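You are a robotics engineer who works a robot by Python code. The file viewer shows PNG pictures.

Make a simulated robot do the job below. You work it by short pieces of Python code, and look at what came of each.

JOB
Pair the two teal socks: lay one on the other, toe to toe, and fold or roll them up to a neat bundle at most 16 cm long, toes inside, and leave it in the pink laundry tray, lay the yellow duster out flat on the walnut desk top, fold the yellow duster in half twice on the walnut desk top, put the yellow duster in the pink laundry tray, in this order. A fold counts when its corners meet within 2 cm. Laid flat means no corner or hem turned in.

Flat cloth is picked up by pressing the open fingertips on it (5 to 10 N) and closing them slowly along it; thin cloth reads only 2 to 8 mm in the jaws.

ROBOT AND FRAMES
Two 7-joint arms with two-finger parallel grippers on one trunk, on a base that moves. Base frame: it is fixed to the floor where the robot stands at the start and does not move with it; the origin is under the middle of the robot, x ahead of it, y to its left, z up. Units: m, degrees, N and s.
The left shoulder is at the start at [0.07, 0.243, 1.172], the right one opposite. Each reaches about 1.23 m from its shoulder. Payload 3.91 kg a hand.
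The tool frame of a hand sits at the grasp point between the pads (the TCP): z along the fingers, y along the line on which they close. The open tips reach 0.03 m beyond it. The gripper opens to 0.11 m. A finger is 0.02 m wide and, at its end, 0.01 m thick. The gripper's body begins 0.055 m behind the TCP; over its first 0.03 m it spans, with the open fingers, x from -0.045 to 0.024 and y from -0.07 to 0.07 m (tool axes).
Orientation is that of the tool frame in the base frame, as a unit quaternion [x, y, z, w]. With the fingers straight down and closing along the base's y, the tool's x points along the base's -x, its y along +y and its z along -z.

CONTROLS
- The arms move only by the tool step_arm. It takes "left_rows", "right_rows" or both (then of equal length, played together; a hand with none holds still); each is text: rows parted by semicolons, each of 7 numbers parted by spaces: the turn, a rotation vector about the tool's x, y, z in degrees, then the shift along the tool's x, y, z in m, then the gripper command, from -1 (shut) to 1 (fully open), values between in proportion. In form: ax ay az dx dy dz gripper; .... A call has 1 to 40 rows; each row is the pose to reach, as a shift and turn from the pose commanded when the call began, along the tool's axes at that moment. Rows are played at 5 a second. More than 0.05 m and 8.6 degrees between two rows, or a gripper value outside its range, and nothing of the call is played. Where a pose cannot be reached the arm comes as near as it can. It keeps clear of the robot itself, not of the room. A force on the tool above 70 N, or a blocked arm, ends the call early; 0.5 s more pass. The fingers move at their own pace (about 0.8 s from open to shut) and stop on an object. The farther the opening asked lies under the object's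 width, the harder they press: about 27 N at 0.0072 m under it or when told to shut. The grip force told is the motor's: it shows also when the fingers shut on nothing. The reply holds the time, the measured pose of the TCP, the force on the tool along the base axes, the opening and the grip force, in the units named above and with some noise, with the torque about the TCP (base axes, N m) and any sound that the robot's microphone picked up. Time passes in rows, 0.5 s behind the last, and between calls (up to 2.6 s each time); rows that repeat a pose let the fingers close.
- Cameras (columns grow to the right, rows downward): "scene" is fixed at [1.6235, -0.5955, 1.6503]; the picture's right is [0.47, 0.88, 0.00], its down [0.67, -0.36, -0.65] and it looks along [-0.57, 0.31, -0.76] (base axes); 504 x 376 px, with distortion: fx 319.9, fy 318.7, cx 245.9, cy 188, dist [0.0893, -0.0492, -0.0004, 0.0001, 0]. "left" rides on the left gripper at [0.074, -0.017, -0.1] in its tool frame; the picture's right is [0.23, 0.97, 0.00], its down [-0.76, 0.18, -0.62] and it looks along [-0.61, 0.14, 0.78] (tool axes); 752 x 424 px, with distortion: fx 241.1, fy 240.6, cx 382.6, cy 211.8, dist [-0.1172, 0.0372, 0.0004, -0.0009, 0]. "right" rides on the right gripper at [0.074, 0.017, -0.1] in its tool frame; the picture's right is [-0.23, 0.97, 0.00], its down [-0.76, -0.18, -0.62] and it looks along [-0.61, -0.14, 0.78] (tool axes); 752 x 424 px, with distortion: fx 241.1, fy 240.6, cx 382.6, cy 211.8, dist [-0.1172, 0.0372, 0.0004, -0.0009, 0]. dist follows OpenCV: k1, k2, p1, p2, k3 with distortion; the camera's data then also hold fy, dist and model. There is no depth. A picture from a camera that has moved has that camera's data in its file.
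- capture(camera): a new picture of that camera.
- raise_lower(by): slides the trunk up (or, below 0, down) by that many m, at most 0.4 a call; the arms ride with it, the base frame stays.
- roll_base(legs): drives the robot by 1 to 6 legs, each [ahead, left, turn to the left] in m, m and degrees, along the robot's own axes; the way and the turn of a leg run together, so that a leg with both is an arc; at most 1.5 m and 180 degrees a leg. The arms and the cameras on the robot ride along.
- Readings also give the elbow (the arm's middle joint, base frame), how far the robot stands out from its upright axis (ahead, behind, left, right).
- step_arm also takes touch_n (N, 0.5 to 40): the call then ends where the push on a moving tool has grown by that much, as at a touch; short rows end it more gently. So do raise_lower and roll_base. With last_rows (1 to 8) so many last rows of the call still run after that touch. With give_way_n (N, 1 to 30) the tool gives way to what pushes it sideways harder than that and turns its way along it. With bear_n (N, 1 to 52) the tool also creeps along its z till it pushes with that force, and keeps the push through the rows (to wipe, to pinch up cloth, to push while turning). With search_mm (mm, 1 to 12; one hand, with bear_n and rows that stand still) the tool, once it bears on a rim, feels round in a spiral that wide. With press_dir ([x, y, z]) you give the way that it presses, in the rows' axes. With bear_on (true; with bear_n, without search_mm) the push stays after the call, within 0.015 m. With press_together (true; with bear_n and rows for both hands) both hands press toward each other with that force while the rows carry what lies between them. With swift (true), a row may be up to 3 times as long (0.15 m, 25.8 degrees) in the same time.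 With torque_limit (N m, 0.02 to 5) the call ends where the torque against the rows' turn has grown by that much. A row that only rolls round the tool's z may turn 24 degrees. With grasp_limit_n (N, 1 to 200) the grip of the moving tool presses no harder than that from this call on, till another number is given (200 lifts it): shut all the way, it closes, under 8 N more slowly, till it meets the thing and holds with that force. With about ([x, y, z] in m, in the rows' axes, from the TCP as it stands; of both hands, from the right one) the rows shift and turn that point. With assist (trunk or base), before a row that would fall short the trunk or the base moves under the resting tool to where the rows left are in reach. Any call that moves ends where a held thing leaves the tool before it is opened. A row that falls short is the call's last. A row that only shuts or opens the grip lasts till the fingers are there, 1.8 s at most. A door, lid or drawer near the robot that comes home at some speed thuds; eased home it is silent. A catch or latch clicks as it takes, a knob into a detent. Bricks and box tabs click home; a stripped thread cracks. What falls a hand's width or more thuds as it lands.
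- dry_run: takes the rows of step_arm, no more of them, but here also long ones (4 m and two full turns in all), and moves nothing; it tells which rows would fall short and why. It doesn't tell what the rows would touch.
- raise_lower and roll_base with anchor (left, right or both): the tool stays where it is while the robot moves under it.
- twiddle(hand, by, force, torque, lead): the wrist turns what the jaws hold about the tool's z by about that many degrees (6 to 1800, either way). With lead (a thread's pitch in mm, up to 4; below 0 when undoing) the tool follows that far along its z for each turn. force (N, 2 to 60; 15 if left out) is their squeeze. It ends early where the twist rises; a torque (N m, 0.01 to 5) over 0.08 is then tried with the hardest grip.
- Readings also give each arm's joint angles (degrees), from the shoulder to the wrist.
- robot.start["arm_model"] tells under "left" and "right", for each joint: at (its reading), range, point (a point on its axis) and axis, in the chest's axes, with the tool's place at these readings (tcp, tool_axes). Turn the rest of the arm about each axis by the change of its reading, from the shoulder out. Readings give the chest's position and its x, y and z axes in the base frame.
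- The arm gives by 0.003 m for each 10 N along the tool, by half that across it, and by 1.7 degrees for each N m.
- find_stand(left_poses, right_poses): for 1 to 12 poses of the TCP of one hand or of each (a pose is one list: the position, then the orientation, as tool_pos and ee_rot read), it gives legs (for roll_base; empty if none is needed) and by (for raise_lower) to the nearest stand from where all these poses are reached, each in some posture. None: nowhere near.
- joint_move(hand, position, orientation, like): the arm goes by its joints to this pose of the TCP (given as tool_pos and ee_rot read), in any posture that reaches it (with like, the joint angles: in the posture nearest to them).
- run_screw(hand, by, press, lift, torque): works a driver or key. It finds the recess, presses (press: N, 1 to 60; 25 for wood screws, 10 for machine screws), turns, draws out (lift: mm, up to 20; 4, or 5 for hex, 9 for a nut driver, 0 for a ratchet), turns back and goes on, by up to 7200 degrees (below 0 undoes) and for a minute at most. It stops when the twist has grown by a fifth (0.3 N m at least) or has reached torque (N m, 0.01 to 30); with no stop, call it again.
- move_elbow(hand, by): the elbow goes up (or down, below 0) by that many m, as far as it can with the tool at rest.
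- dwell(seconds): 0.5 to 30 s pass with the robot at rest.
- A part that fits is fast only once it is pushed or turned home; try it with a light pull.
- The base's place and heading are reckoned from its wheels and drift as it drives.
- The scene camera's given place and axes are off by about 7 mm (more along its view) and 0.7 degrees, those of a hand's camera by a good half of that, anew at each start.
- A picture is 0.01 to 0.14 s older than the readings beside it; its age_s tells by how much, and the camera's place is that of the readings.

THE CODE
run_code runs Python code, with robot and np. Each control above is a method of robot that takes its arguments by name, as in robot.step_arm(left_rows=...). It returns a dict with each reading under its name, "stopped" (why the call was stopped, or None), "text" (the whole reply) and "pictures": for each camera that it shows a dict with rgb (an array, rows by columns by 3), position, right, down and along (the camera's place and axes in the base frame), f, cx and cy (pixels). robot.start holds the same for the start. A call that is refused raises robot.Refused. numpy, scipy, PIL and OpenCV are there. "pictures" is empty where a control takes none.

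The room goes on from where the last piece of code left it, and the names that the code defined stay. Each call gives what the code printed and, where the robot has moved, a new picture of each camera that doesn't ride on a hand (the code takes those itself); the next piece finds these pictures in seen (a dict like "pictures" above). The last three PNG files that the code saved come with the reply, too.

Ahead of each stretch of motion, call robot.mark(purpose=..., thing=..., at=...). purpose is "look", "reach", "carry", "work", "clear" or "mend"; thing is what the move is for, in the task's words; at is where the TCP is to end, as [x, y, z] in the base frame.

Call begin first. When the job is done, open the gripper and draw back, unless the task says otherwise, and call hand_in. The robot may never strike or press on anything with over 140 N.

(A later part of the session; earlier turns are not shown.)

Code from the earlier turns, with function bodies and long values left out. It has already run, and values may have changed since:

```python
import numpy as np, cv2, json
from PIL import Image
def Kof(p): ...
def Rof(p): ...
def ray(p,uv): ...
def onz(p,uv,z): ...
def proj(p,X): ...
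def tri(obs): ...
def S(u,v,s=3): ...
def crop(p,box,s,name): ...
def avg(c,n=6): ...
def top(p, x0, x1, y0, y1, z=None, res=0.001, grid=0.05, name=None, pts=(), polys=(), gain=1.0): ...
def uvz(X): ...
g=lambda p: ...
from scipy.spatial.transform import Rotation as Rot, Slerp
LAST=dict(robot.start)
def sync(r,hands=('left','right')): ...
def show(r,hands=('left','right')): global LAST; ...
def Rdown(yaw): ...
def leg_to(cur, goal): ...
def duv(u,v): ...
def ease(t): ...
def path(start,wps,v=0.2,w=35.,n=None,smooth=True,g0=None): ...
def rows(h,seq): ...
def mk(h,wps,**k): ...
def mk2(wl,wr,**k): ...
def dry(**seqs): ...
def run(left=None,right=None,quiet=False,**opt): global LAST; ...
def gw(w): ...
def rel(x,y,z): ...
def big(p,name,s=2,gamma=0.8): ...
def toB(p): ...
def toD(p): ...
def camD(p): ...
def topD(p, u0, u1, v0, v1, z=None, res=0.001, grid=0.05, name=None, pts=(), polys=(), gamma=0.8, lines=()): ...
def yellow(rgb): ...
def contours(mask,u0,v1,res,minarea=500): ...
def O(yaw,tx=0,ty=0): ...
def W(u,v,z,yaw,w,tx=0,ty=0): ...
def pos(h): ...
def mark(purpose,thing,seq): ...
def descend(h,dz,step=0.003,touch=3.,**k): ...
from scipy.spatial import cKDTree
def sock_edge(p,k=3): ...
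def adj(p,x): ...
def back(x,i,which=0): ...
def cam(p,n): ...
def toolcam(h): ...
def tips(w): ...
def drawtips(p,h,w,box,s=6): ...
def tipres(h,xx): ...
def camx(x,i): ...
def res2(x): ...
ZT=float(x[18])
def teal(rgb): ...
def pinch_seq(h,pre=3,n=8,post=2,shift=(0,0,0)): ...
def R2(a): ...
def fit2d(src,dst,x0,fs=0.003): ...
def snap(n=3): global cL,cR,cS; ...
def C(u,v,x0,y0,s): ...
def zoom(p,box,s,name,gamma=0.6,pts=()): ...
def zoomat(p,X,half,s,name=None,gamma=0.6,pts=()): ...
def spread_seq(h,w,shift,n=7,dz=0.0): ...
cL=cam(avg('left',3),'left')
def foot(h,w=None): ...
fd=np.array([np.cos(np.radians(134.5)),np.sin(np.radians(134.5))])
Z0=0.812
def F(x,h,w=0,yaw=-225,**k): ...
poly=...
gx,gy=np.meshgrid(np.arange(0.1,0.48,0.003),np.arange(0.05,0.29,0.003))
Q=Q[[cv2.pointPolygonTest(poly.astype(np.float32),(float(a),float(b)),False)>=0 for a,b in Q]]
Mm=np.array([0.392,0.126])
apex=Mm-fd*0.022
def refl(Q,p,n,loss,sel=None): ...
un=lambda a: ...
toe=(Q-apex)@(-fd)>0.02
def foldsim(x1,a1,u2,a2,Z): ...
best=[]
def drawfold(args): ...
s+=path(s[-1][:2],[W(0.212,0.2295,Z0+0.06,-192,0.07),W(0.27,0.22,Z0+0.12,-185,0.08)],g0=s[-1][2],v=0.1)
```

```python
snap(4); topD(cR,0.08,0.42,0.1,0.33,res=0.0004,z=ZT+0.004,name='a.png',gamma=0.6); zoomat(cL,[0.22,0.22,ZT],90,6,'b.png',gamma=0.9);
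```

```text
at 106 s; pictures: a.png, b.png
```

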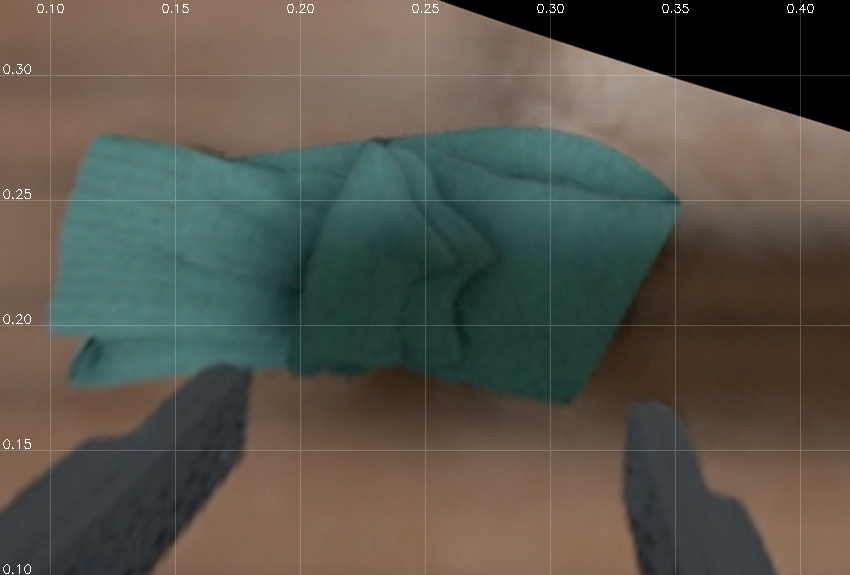

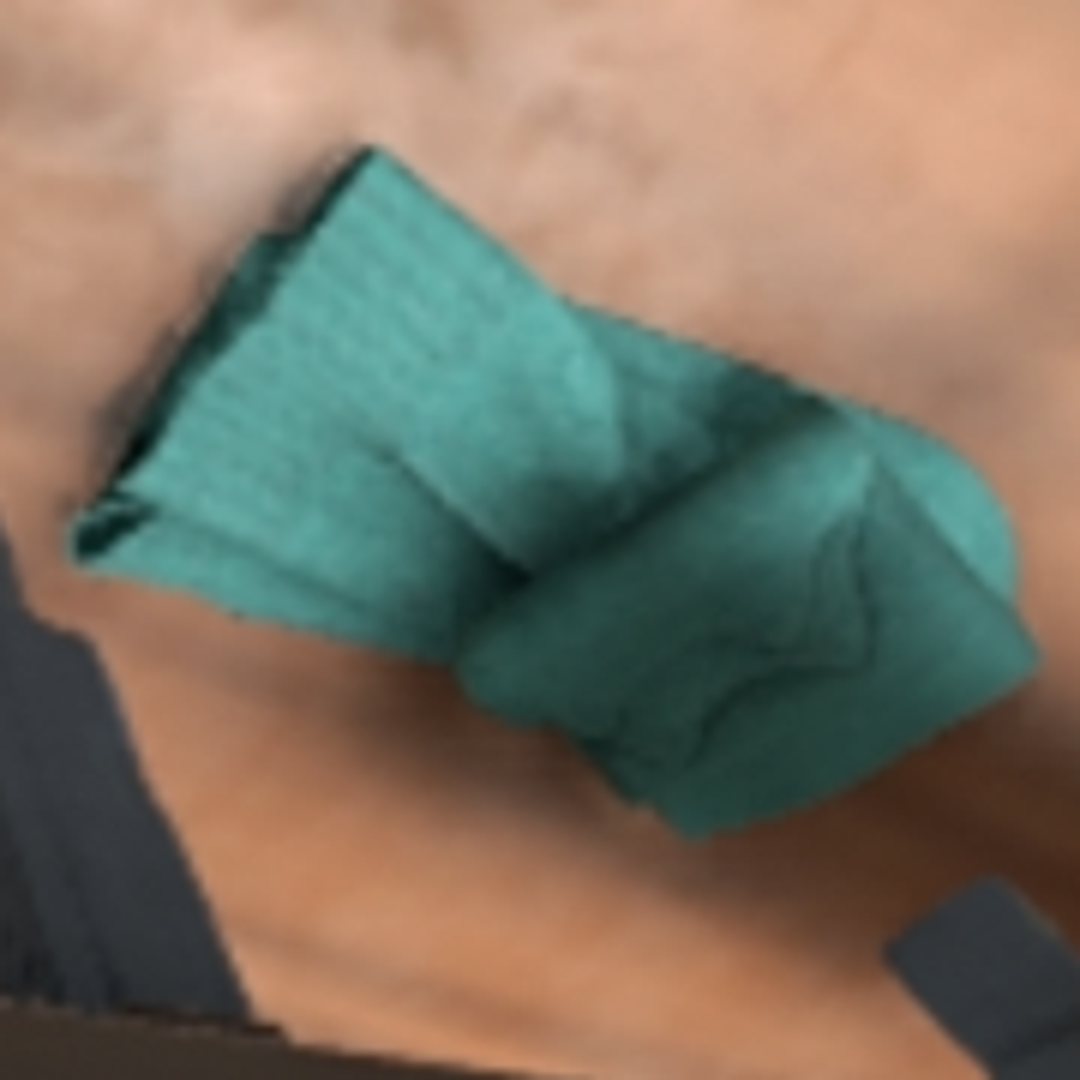

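```python
sl=mk('left',[W(0.09,0.228,0.89,-182,0.04),W(0.118,0.228,0.835,-185,0.033)],v=0.1)
sr=mk('right',[W(0.50,0.20,0.99,-150,0.11)],v=0.15,n=len(sl))
mark('reach','teal socks',[W(0.118,0.228,0.814,-185,0.033)]); r=run(left=sl,right=sr); print(pos('left'),pos('right'))
snap(4); topD(cL,0.05,0.3,0.13,0.33,res=0.0003,z=ZT+0.005,name='a.png',gamma=0.9,polys=foot('left')); big(cR,'b.png',gamma=0.7)
```

```text
t 109.1 stopped: None | base [0.4954, -0.8486, 71.3]
  left [0.4927, -0.1644, 0.8306] F [-0.5, -0.5, 1.1] w 0.0329 g 0.0 q [63.6, 53.7, -76.4, 119.8, 72.3, -90.6, -121.0] elb [-0.001, -0.2705, 1.0322]
  right [0.8434, -0.3151, 0.9882] F [0.1, -0.3, -0.3] w 0.1094 g 0.1 q [88.3, 49.8, -87.6, 125.5, -90.4, 91.3, 46.1] elb [1.2411, -0.629, 1.1715]
   ["left joints allow a turn about the tool's z of: [50.0, -300.0]", "right joints allow a turn about the tool's z of: [120.0, -210.0]"]
[0.1182309  0.22652082 0.8306    ] [0.4989716  0.19936381 0.9882    ]
at 109 s; pictures: scene, a.png, b.png
```

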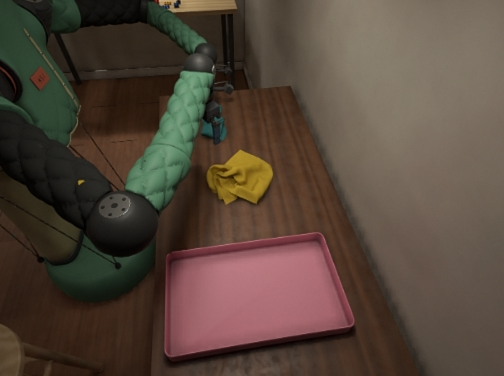

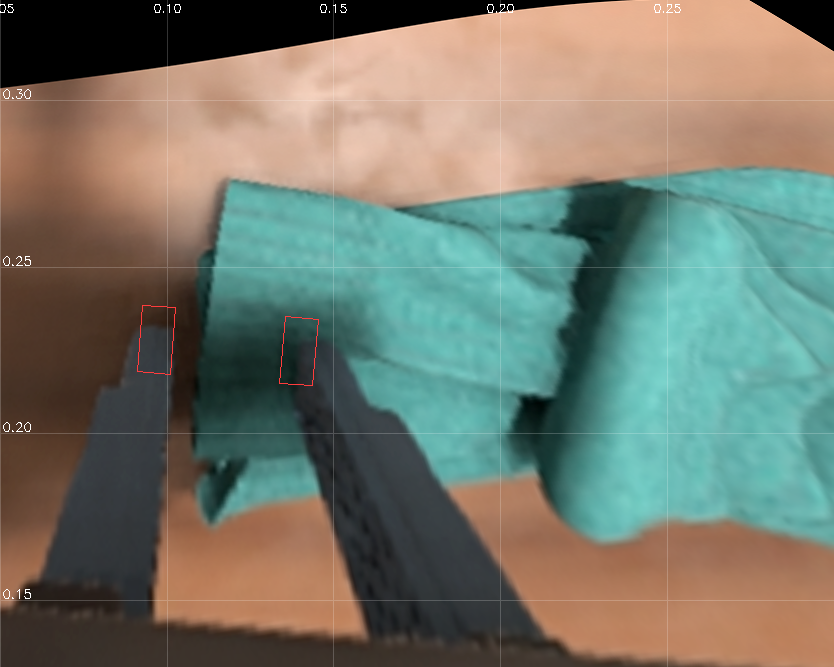

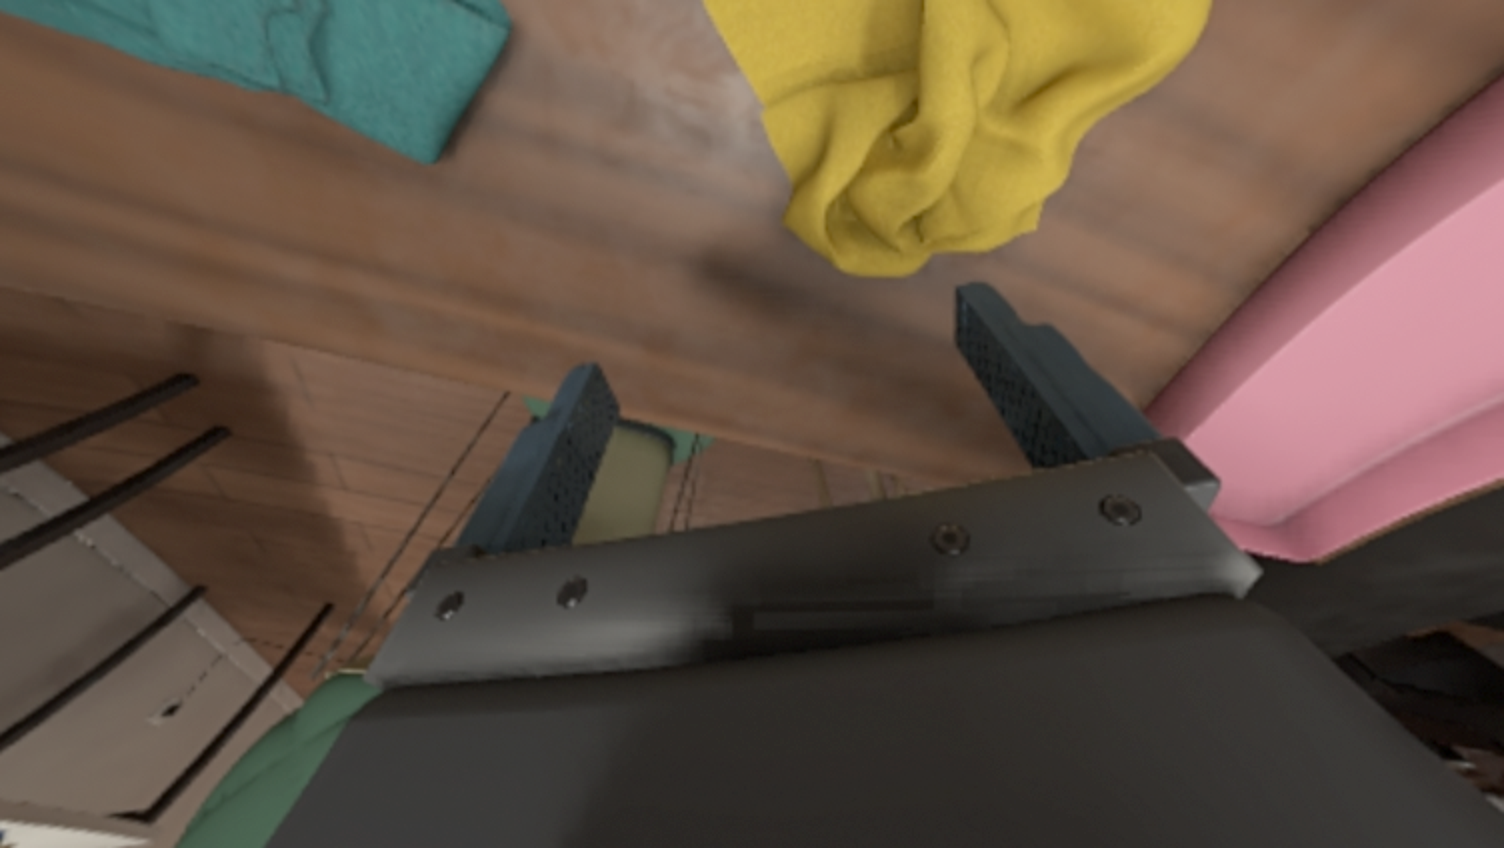

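```python
s=mk('left',[W(0.121,0.227,0.818,-185,0.033)],v=0.03,n=3)
mark('work','teal socks',s); r=run(left=s,quiet=True)
s=pinch_seq('left',pre=2,n=6,shift=(0.004,0,0)); r=run(left=s,bear_n=6); print(pos('left'))
snap(3); zoom(cL,(250,20,600,280),4,'a.png',gamma=0.8);
```

```text
t 117.2 stopped: None | base [0.4954, -0.8486, 71.3]
  left [0.4996, -0.1674, 0.8147] F [-1.2, -0.5, 6.3] w 0.007 g 3.2 q [62.5, 52.8, -77.0, 119.1, 70.9, -89.7, -120.8] elb [0.0069, -0.2714, 1.0228]
   ["left joints allow a turn about the tool's z of: [50.0, -300.0]"]
[0.12573344 0.22595347 0.8147    ]
at 117 s; pictures: scene, a.png
```

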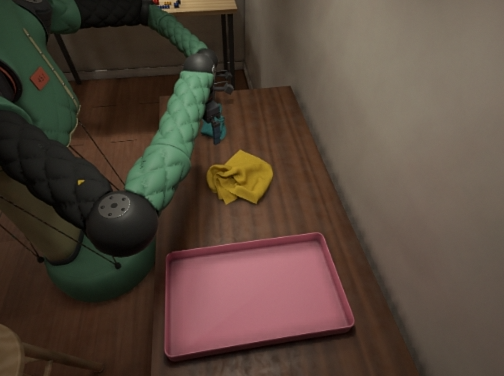

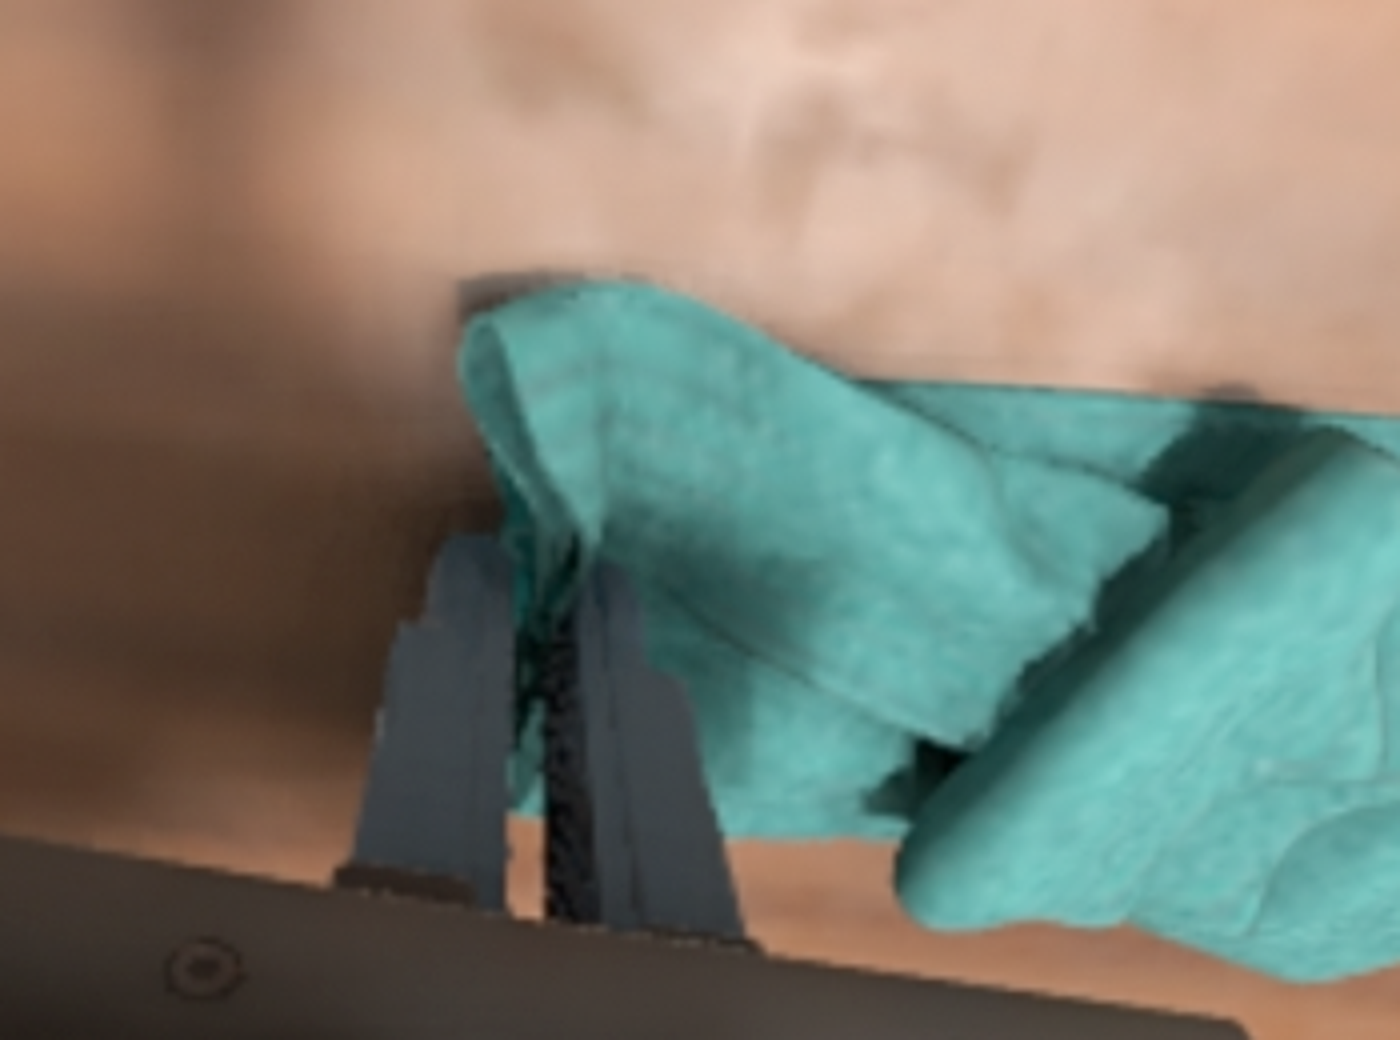

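```python
s=mk('left',[W(0.133,0.226,Z0+0.03,-185,0),W(0.17,0.225,Z0+0.08,-185,0),W(0.22,0.223,Z0+0.103,-186,0),W(0.263,0.221,Z0+0.084,-188,0),W(0.283,0.22,Z0+0.045,-190,0)],v=0.06)
mark('work','teal socks',s); r=run(left=s); print(pos('left'))
snap(3); topD(cL,0.15,0.42,0.12,0.33,res=0.0003,z=ZT+0.012,name='a.png',gamma=0.9); zoom(cR,(0,0,300,130),4,'b.png',gamma=0.7); zoomat(cS,[0.28,0.22,ZT],30,10,'c.png');
```

```text
t 122.0 stopped: None | base [0.4954, -0.8486, 71.3]
  left [0.647, -0.2237, 0.8537] F [-0.2, -0.1, 0.2] w 0.0044 g 27.7 q [66.8, 37.0, -78.3, 117.8, 71.9, -96.1, -112.6] elb [0.1446, -0.2086, 1.0102]
   ["left joints allow a turn about the tool's z of: [60.0, -290.0]"]
[0.28344756 0.22118835 0.8537    ]
at 122 s; pictures: scene, a.png, b.png, c.png
```

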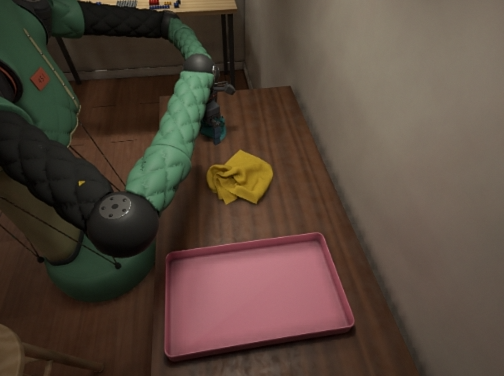

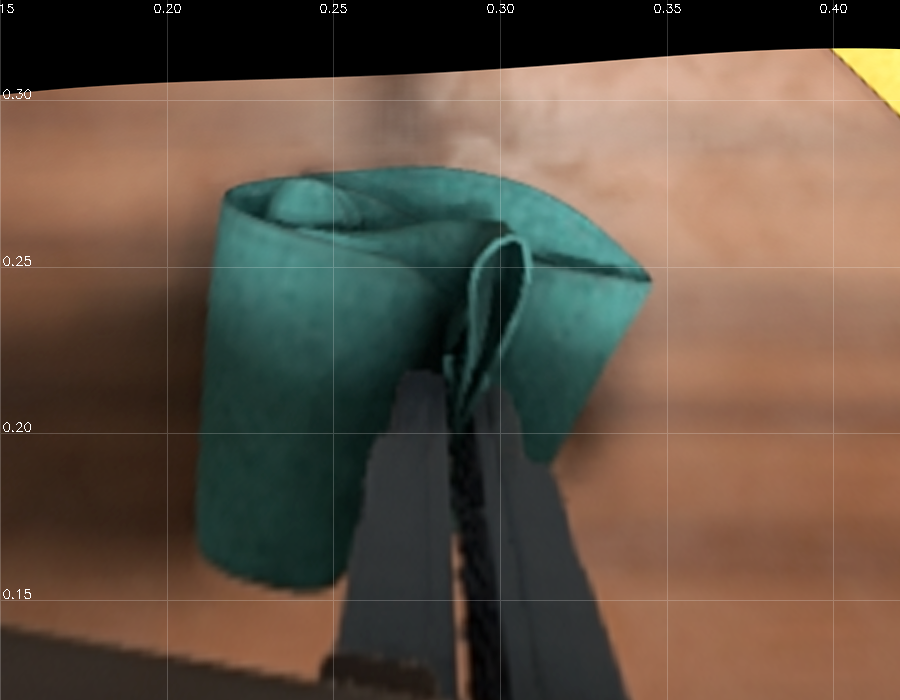

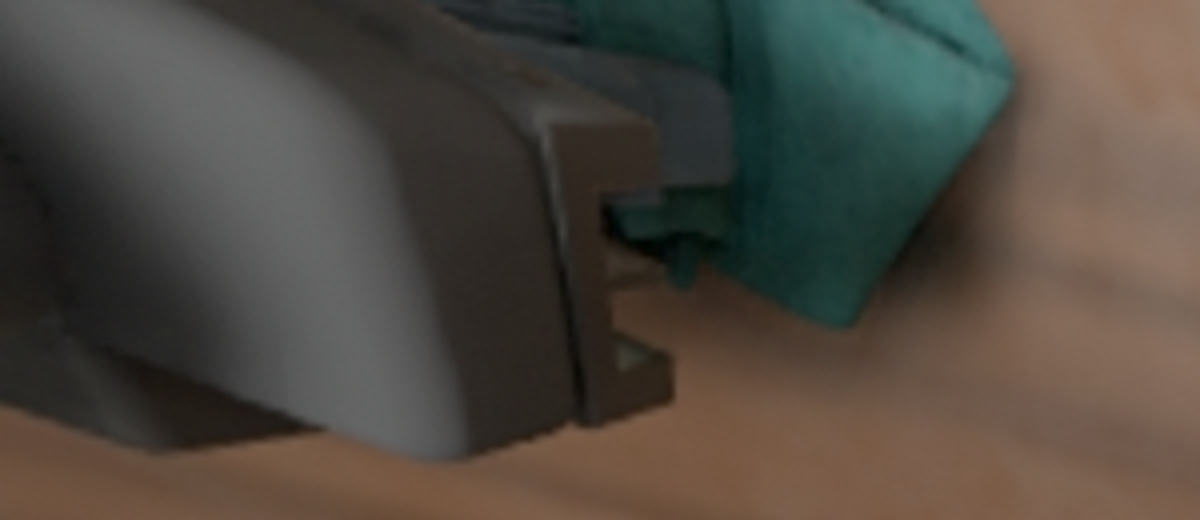

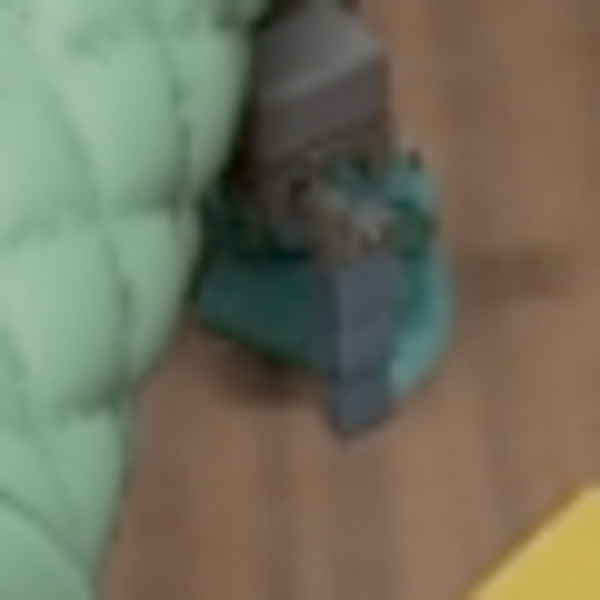

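```python
s=mk('left',[W(0.30,0.223,Z0+0.034,-194,0),W(0.304,0.224,Z0+0.021,-196,0)],v=0.04)
mark('work','teal socks',s); r=run(left=s); print(pos('left'))
snap(3); topD(cL,0.15,0.42,0.12,0.33,res=0.0003,z=ZT+0.012,name='a.png',gamma=0.9);
```

```text
t 124.4 stopped: None | base [0.4954, -0.8486, 71.3]
  left [0.6671, -0.2273, 0.8312] F [0.4, 0.2, 2.3] w 0.0044 g 27.2 q [66.2, 34.8, -80.0, 115.7, 70.2, -94.8, -117.6] elb [0.1633, -0.2092, 0.997]
   ["left joints allow a turn about the tool's z of: [50.0, -300.0]"]
[0.3036149  0.22438965 0.8312    ]
at 124 s; pictures: scene, a.png
```

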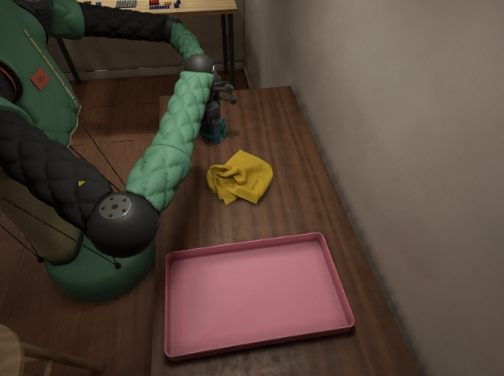

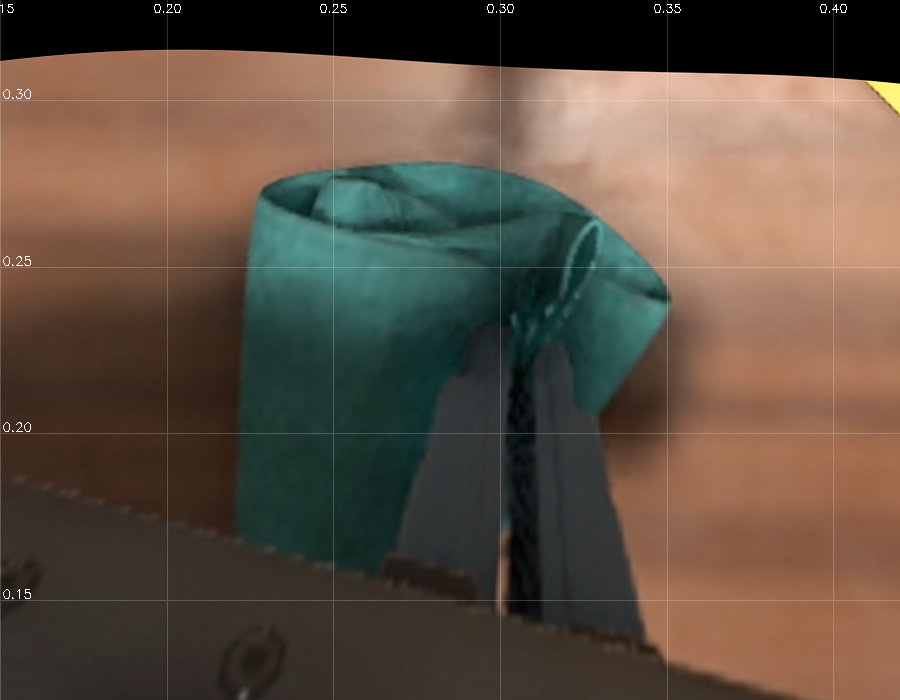

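```python
s=mk('left',[W(0.318,0.22,Z0+0.027,-196,0.03)],n=4)
s+=path(s[-1][:2],[W(0.322,0.219,Z0+0.065,-194,0.04),W(0.24,0.23,Z0+0.13,-175,0.05),W(0.07,0.24,Z0+0.15,-150,0.05)],g0=s[-1][2],v=0.13)
mark('clear','teal socks',s); r=run(left=s); print(pos('left'))
```

```text
t 129.4 stopped: None | base [0.4953, -0.8486, 71.3]
  left [0.4509, -0.1345, 0.9588] F [-0.8, -1.1, 0.3] w 0.0505 g 0.1 q [68.7, 57.7, -67.0, 120.6, 82.1, -99.3, -90.7] elb [-0.0248, -0.2769, 1.0765]
   ["left joints allow a turn about the tool's z of: [80.0, -260.0]"]
[0.06892945 0.24103346 0.9588    ]
at 129 s; pictures: scene
```

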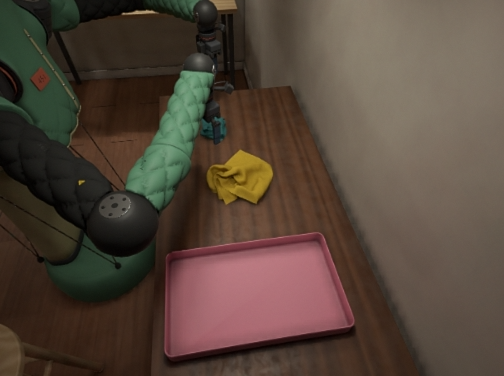

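```python
snap(5); topD(cL,0.15,0.42,0.12,0.33,res=0.0003,z=ZT+0.012,name='a.png',gamma=0.9); zoom(cR,(0,0,300,130),4,'b.png',gamma=0.7); zoomat(cL,[0.28,0.22,ZT],50,9,'c.png',gamma=0.9);
```

```text
at 129 s; pictures: a.png, b.png, c.png
```

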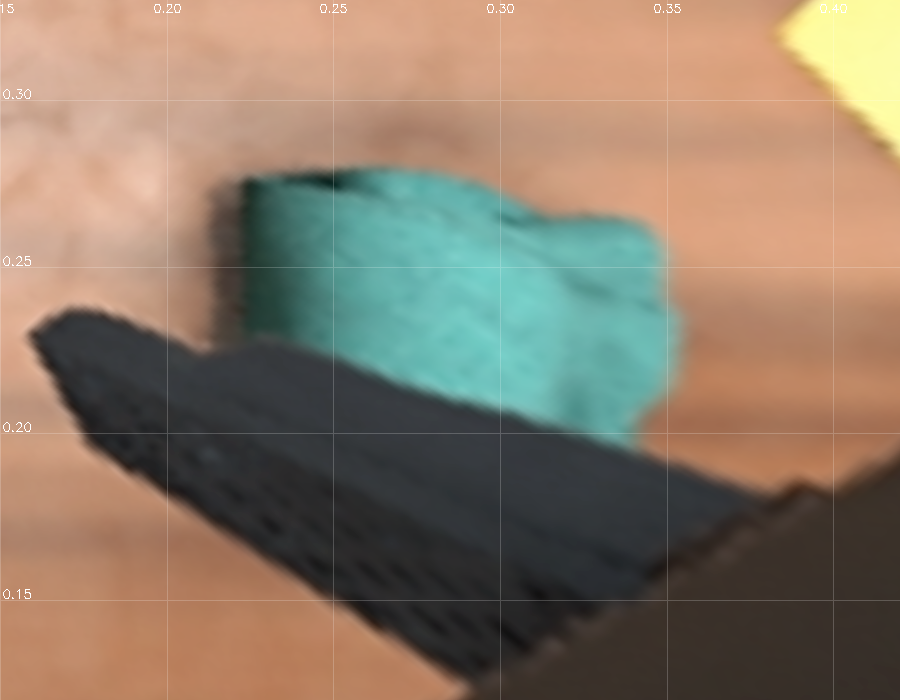

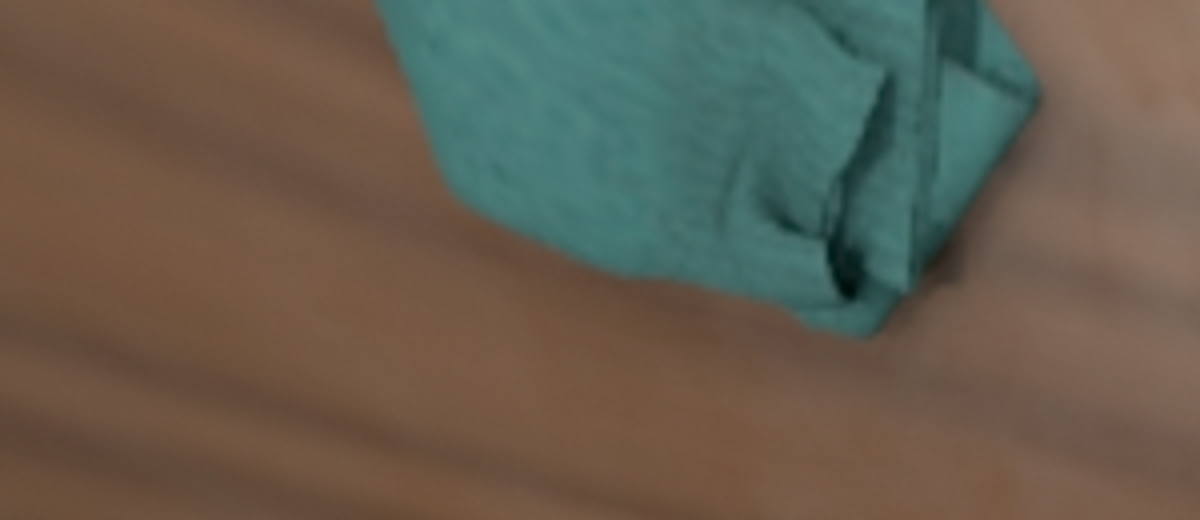

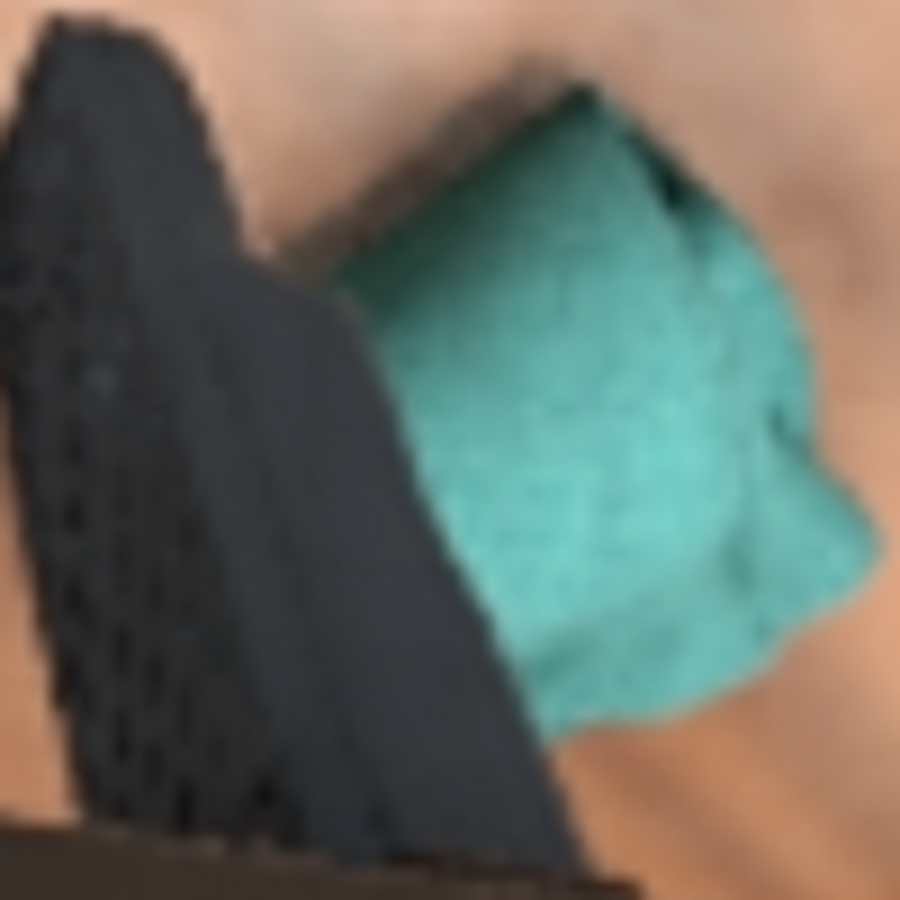

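```python
def Wt(tip,yaw,w,tx=0,ty=0,finger=0,g=None):
    # pose from a fingertip point (desk frame); finger=+1/-1: inner tip edge of that finger, 0: middle
    R=O(yaw,tx,ty); p=toB(tip)-R.apply([0,finger*w/2,0.03]); return (p,R,gw(w) if g is None else g)
def tipD(h,finger=0):
    R=Rot.from_quat(LAST[h+'_ee_rot']); return toD(np.array(LAST[h+'_tool_pos'])+R.apply([0,finger*LAST[h+'_width']/2,0.03]))
ZD=0.781
sl=mk('left',[W(-0.06,0.24,0.99,-110,0.05)],v=0.12)
sr=mk('right',[Wt([0.30,0.222,ZD+0.12],-172,0.08,tx=-12,finger=-1),Wt([0.21,0.225,ZD+0.05],-180,0.062,tx=-25,finger=-1)],v=0.13)
n=max(len(sl),len(sr)); sl=sl+[sl[-1]]*(n-len(sl))
dry(left=sl,right=sr+path(sr[-1][:2],[Wt([0.215,0.225,ZD+0.005],-180,0.062,tx=-25,finger=-1)],g0=sr[-1][2],n=1)[:0])
mark('reach','teal socks',[Wt([0.215,0.225,ZD+0.005],-180,0.062,tx=-25,finger=-1)]); r=run(left=sl,right=sr); print(tipD('right',-1),tipD('right',1))
cL0=cL; snap(4); topD(cR,0.15,0.42,0.12,0.33,res=0.0003,z=ZT+0.015,name='a.png',gamma=0.6); big(cR,'b.png',gamma=0.6); big(cL,'c.png')
```

```text
DRY every row is in reach
t 132.8 stopped: None | base [0.4954, -0.8486, 71.3]
  left [0.3284, -0.0921, 0.9879] F [0.3, 0.6, -0.2] w 0.0505 g 0.1 q [68.5, 68.7, -63.6, 117.9, 85.7, -98.9, -63.4] elb [-0.1045, -0.3374, 1.1101]
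  right [0.5934, -0.2019, 0.8686] F [0.9, -0.5, 0.0] w 0.0624 g 0.0 q [91.1, 8.6, -105.4, 100.1, -91.2, 99.7, 92.0] elb [0.9681, -0.3621, 1.1793]
   ["left joints allow a turn about the tool's z of: [100.0, -230.0]", "right joints allow a turn about the tool's z of: [80.0, -260.0]"]
[0.21025941 0.22413742 0.82814968] [0.26668395 0.22407043 0.854796  ]
at 133 s; pictures: scene, a.png, b.png, c.png
```

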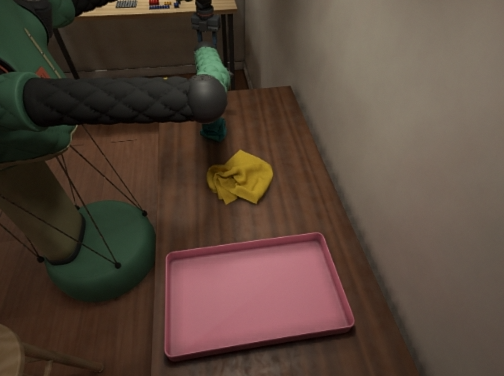

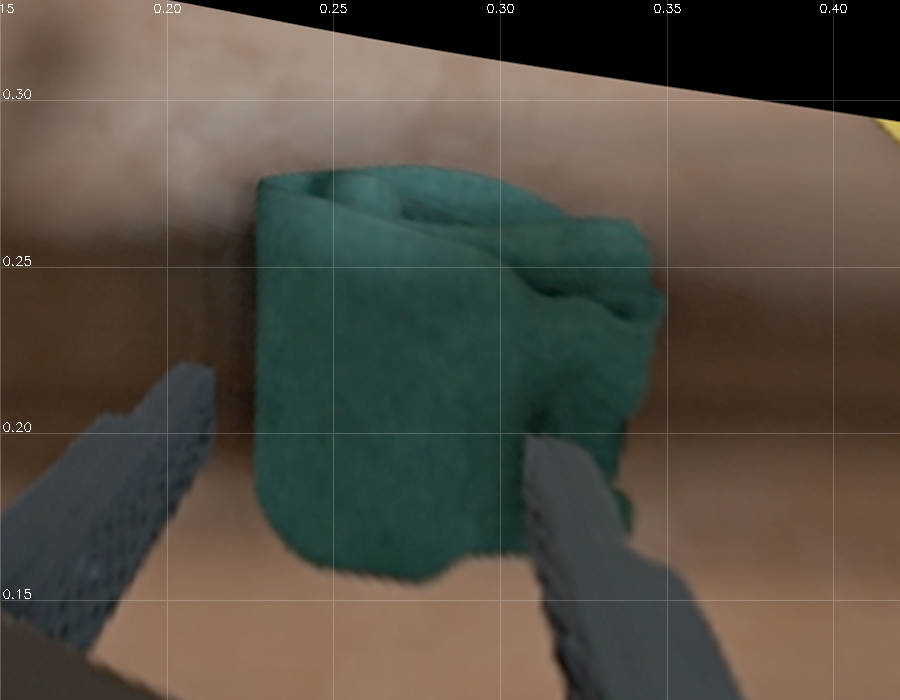

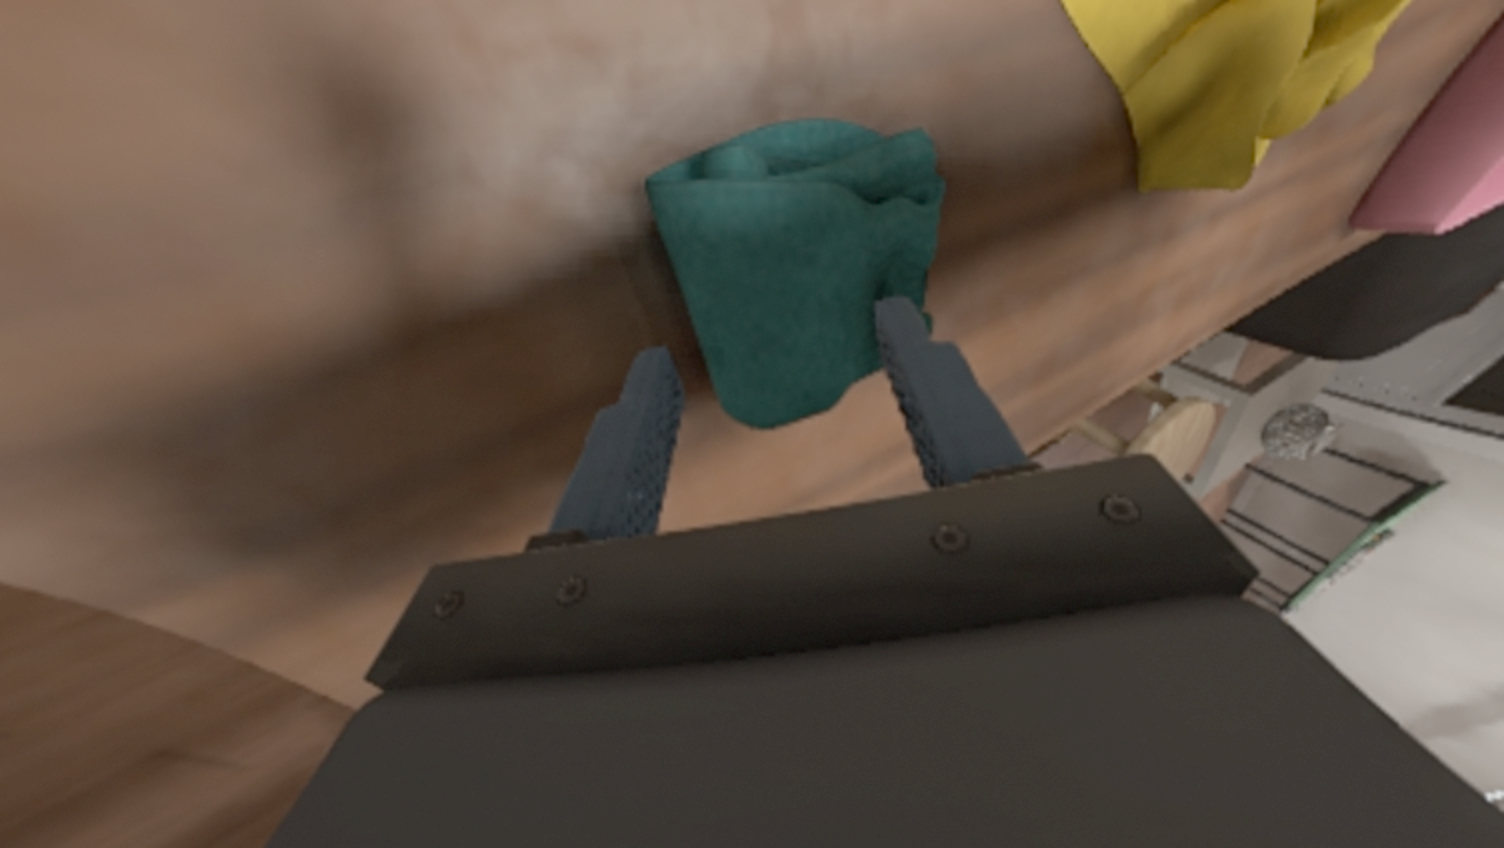

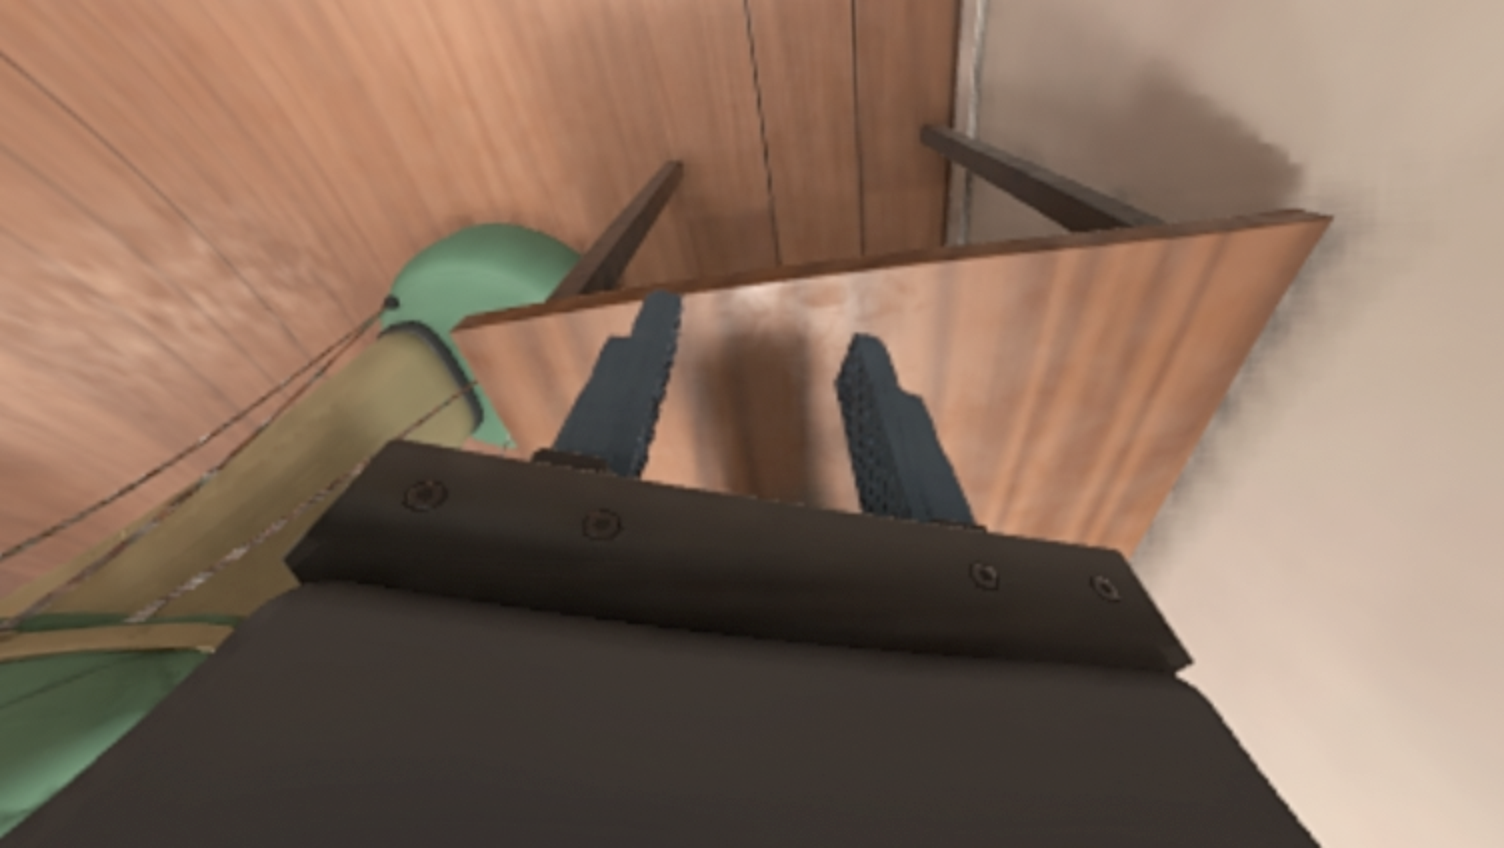

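```python
s=mk('right',[Wt([0.217,0.222,ZD+0.018],-180,0.062,tx=-25,finger=-1)],v=0.05)
r=run(right=s,quiet=True)
r=descend('right',0.016,step=0.002,touch=2.5); t0=tipD('right',-1); print(t0,tipD('right',1))
s=[Wt([t0[0]+0.026*k,t0[1],t0[2]+0.0008],-180,0.062-(0.062-0.022)*k,tx=-25,finger=-1) for k in np.arange(1,9)/8]
s+=[(s[-1][0],s[-1][1],-1.0)]*2
mark('work','teal socks',s); r=run(right=s,grasp_limit_n=12); print(tipD('right',-1),tipD('right',1))
snap(3); big(cR,'b.png',gamma=0.6)
```

```text
t 136.4 stopped: stopped in row 8 (right hand): the force on the tool changed by as much as was asked; the commanded pose now lies on the row's line, as far along as the tool got | base [0.4954, -0.8486, 71.3]
  right [0.5979, -0.2061, 0.8249] F [-0.2, 0.0, 0.3] w 0.0624 g 0.2 q [88.6, 8.7, -107.5, 99.6, -93.9, 97.7, 92.2] elb [0.9681, -0.3619, 1.1537]
   ["right joints allow a turn about the tool's z of: [80.0, -260.0]", "stopped in row 8 (right hand): the force on the tool changed by as much as was asked; the commanded pose now lies on the row's line, as far along as the tool got"]
[0.21588921 0.22164838 0.78444968] [0.27231376 0.22158139 0.811096  ]
t 139.3 stopped: None | base [0.4954, -0.8486, 71.3]
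  right [0.6059, -0.2091, 0.8203] F [0.0, -0.6, 5.8] w 0.0229 g 7.6 q [88.3, 9.5, -107.7, 100.1, -94.3, 97.2, 92.0] elb [0.972, -0.3697, 1.151]
   ["right joints allow a turn about the tool's z of: [80.0, -260.0]"]
[0.24207086 0.22133193 0.78826767] [0.26284424 0.22135628 0.79790489]
at 139 s; pictures: scene, b.png
```

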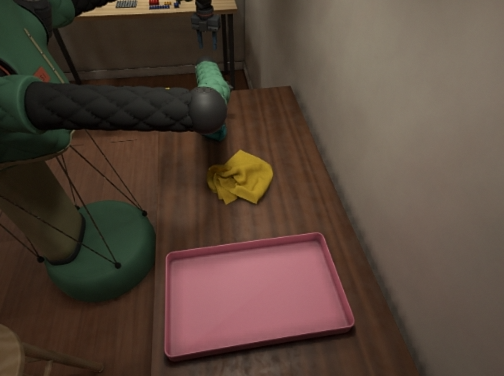

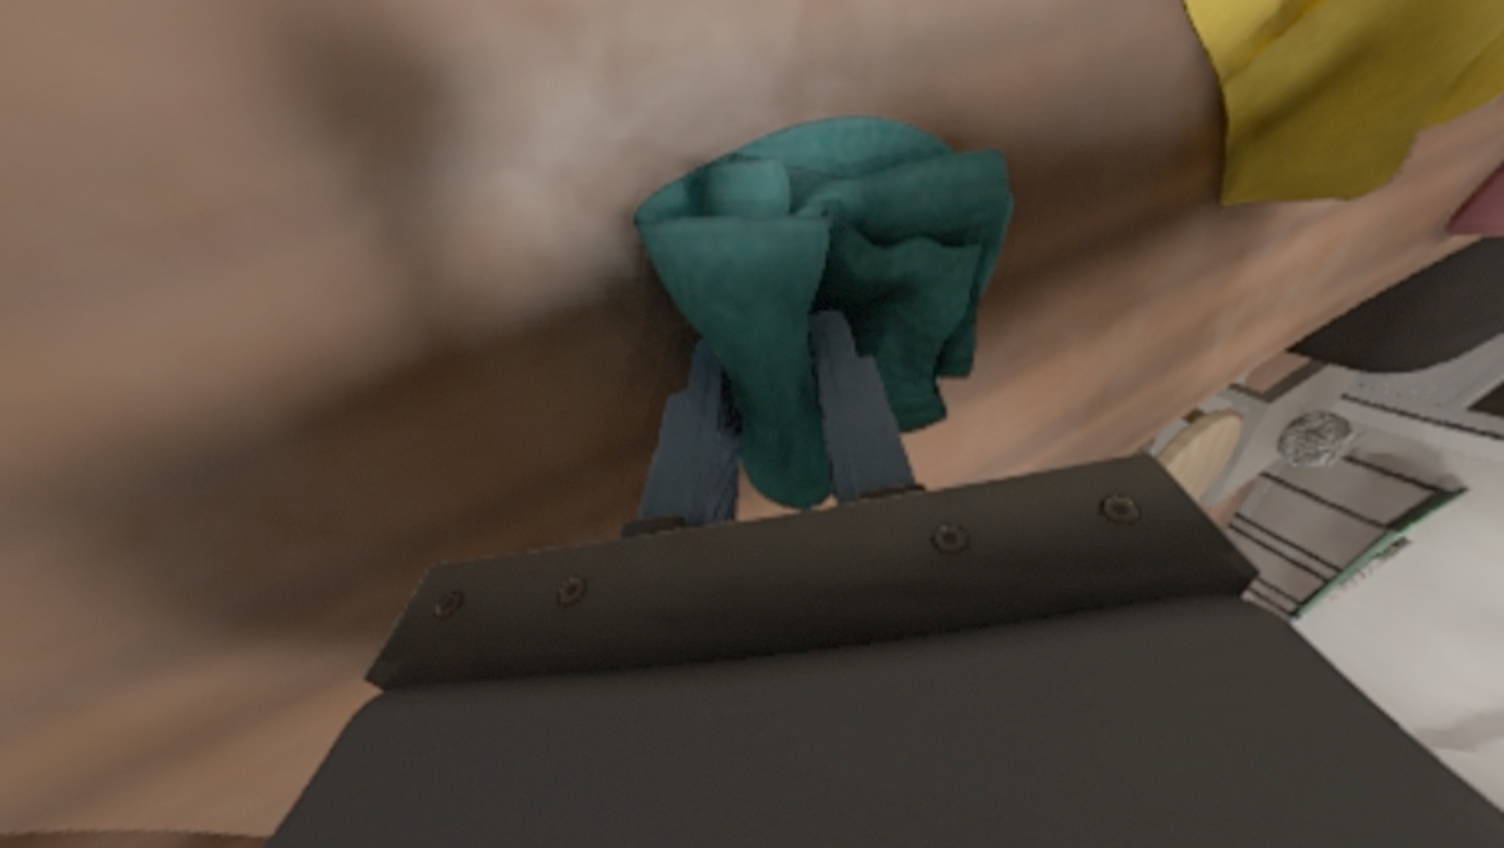

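```python
s=mk('right',[Wt([0.26,0.221,ZD+0.05],-180,0,tx=-25,g=-1),Wt([0.30,0.225,ZD+0.16],-168,0,tx=-28,g=-1)],v=0.08)
robot.mark(purpose='carry',thing='sock bundle',at=[float(x) for x in toB([0.96,0.36,0.83])]); r=run(right=s)
snap(3); big(cR,'b.png',gamma=0.6); zoomat(cS,[0.3,0.22,ZD+0.1],40,9,'c.png');
```

```text
t 142.1 stopped: None | base [0.4954, -0.8486, 71.3]
  right [0.6512, -0.2225, 0.968] F [-0.3, 1.4, 0.5] w 0.0168 g 10.0 q [104.7, 13.5, -109.4, 108.9, -86.1, 98.1, 80.2] elb [1.0025, -0.4007, 1.3031]
   ["right joints allow a turn about the tool's z of: [90.0, -250.0]"]
at 142 s; pictures: scene, b.png, c.png
```

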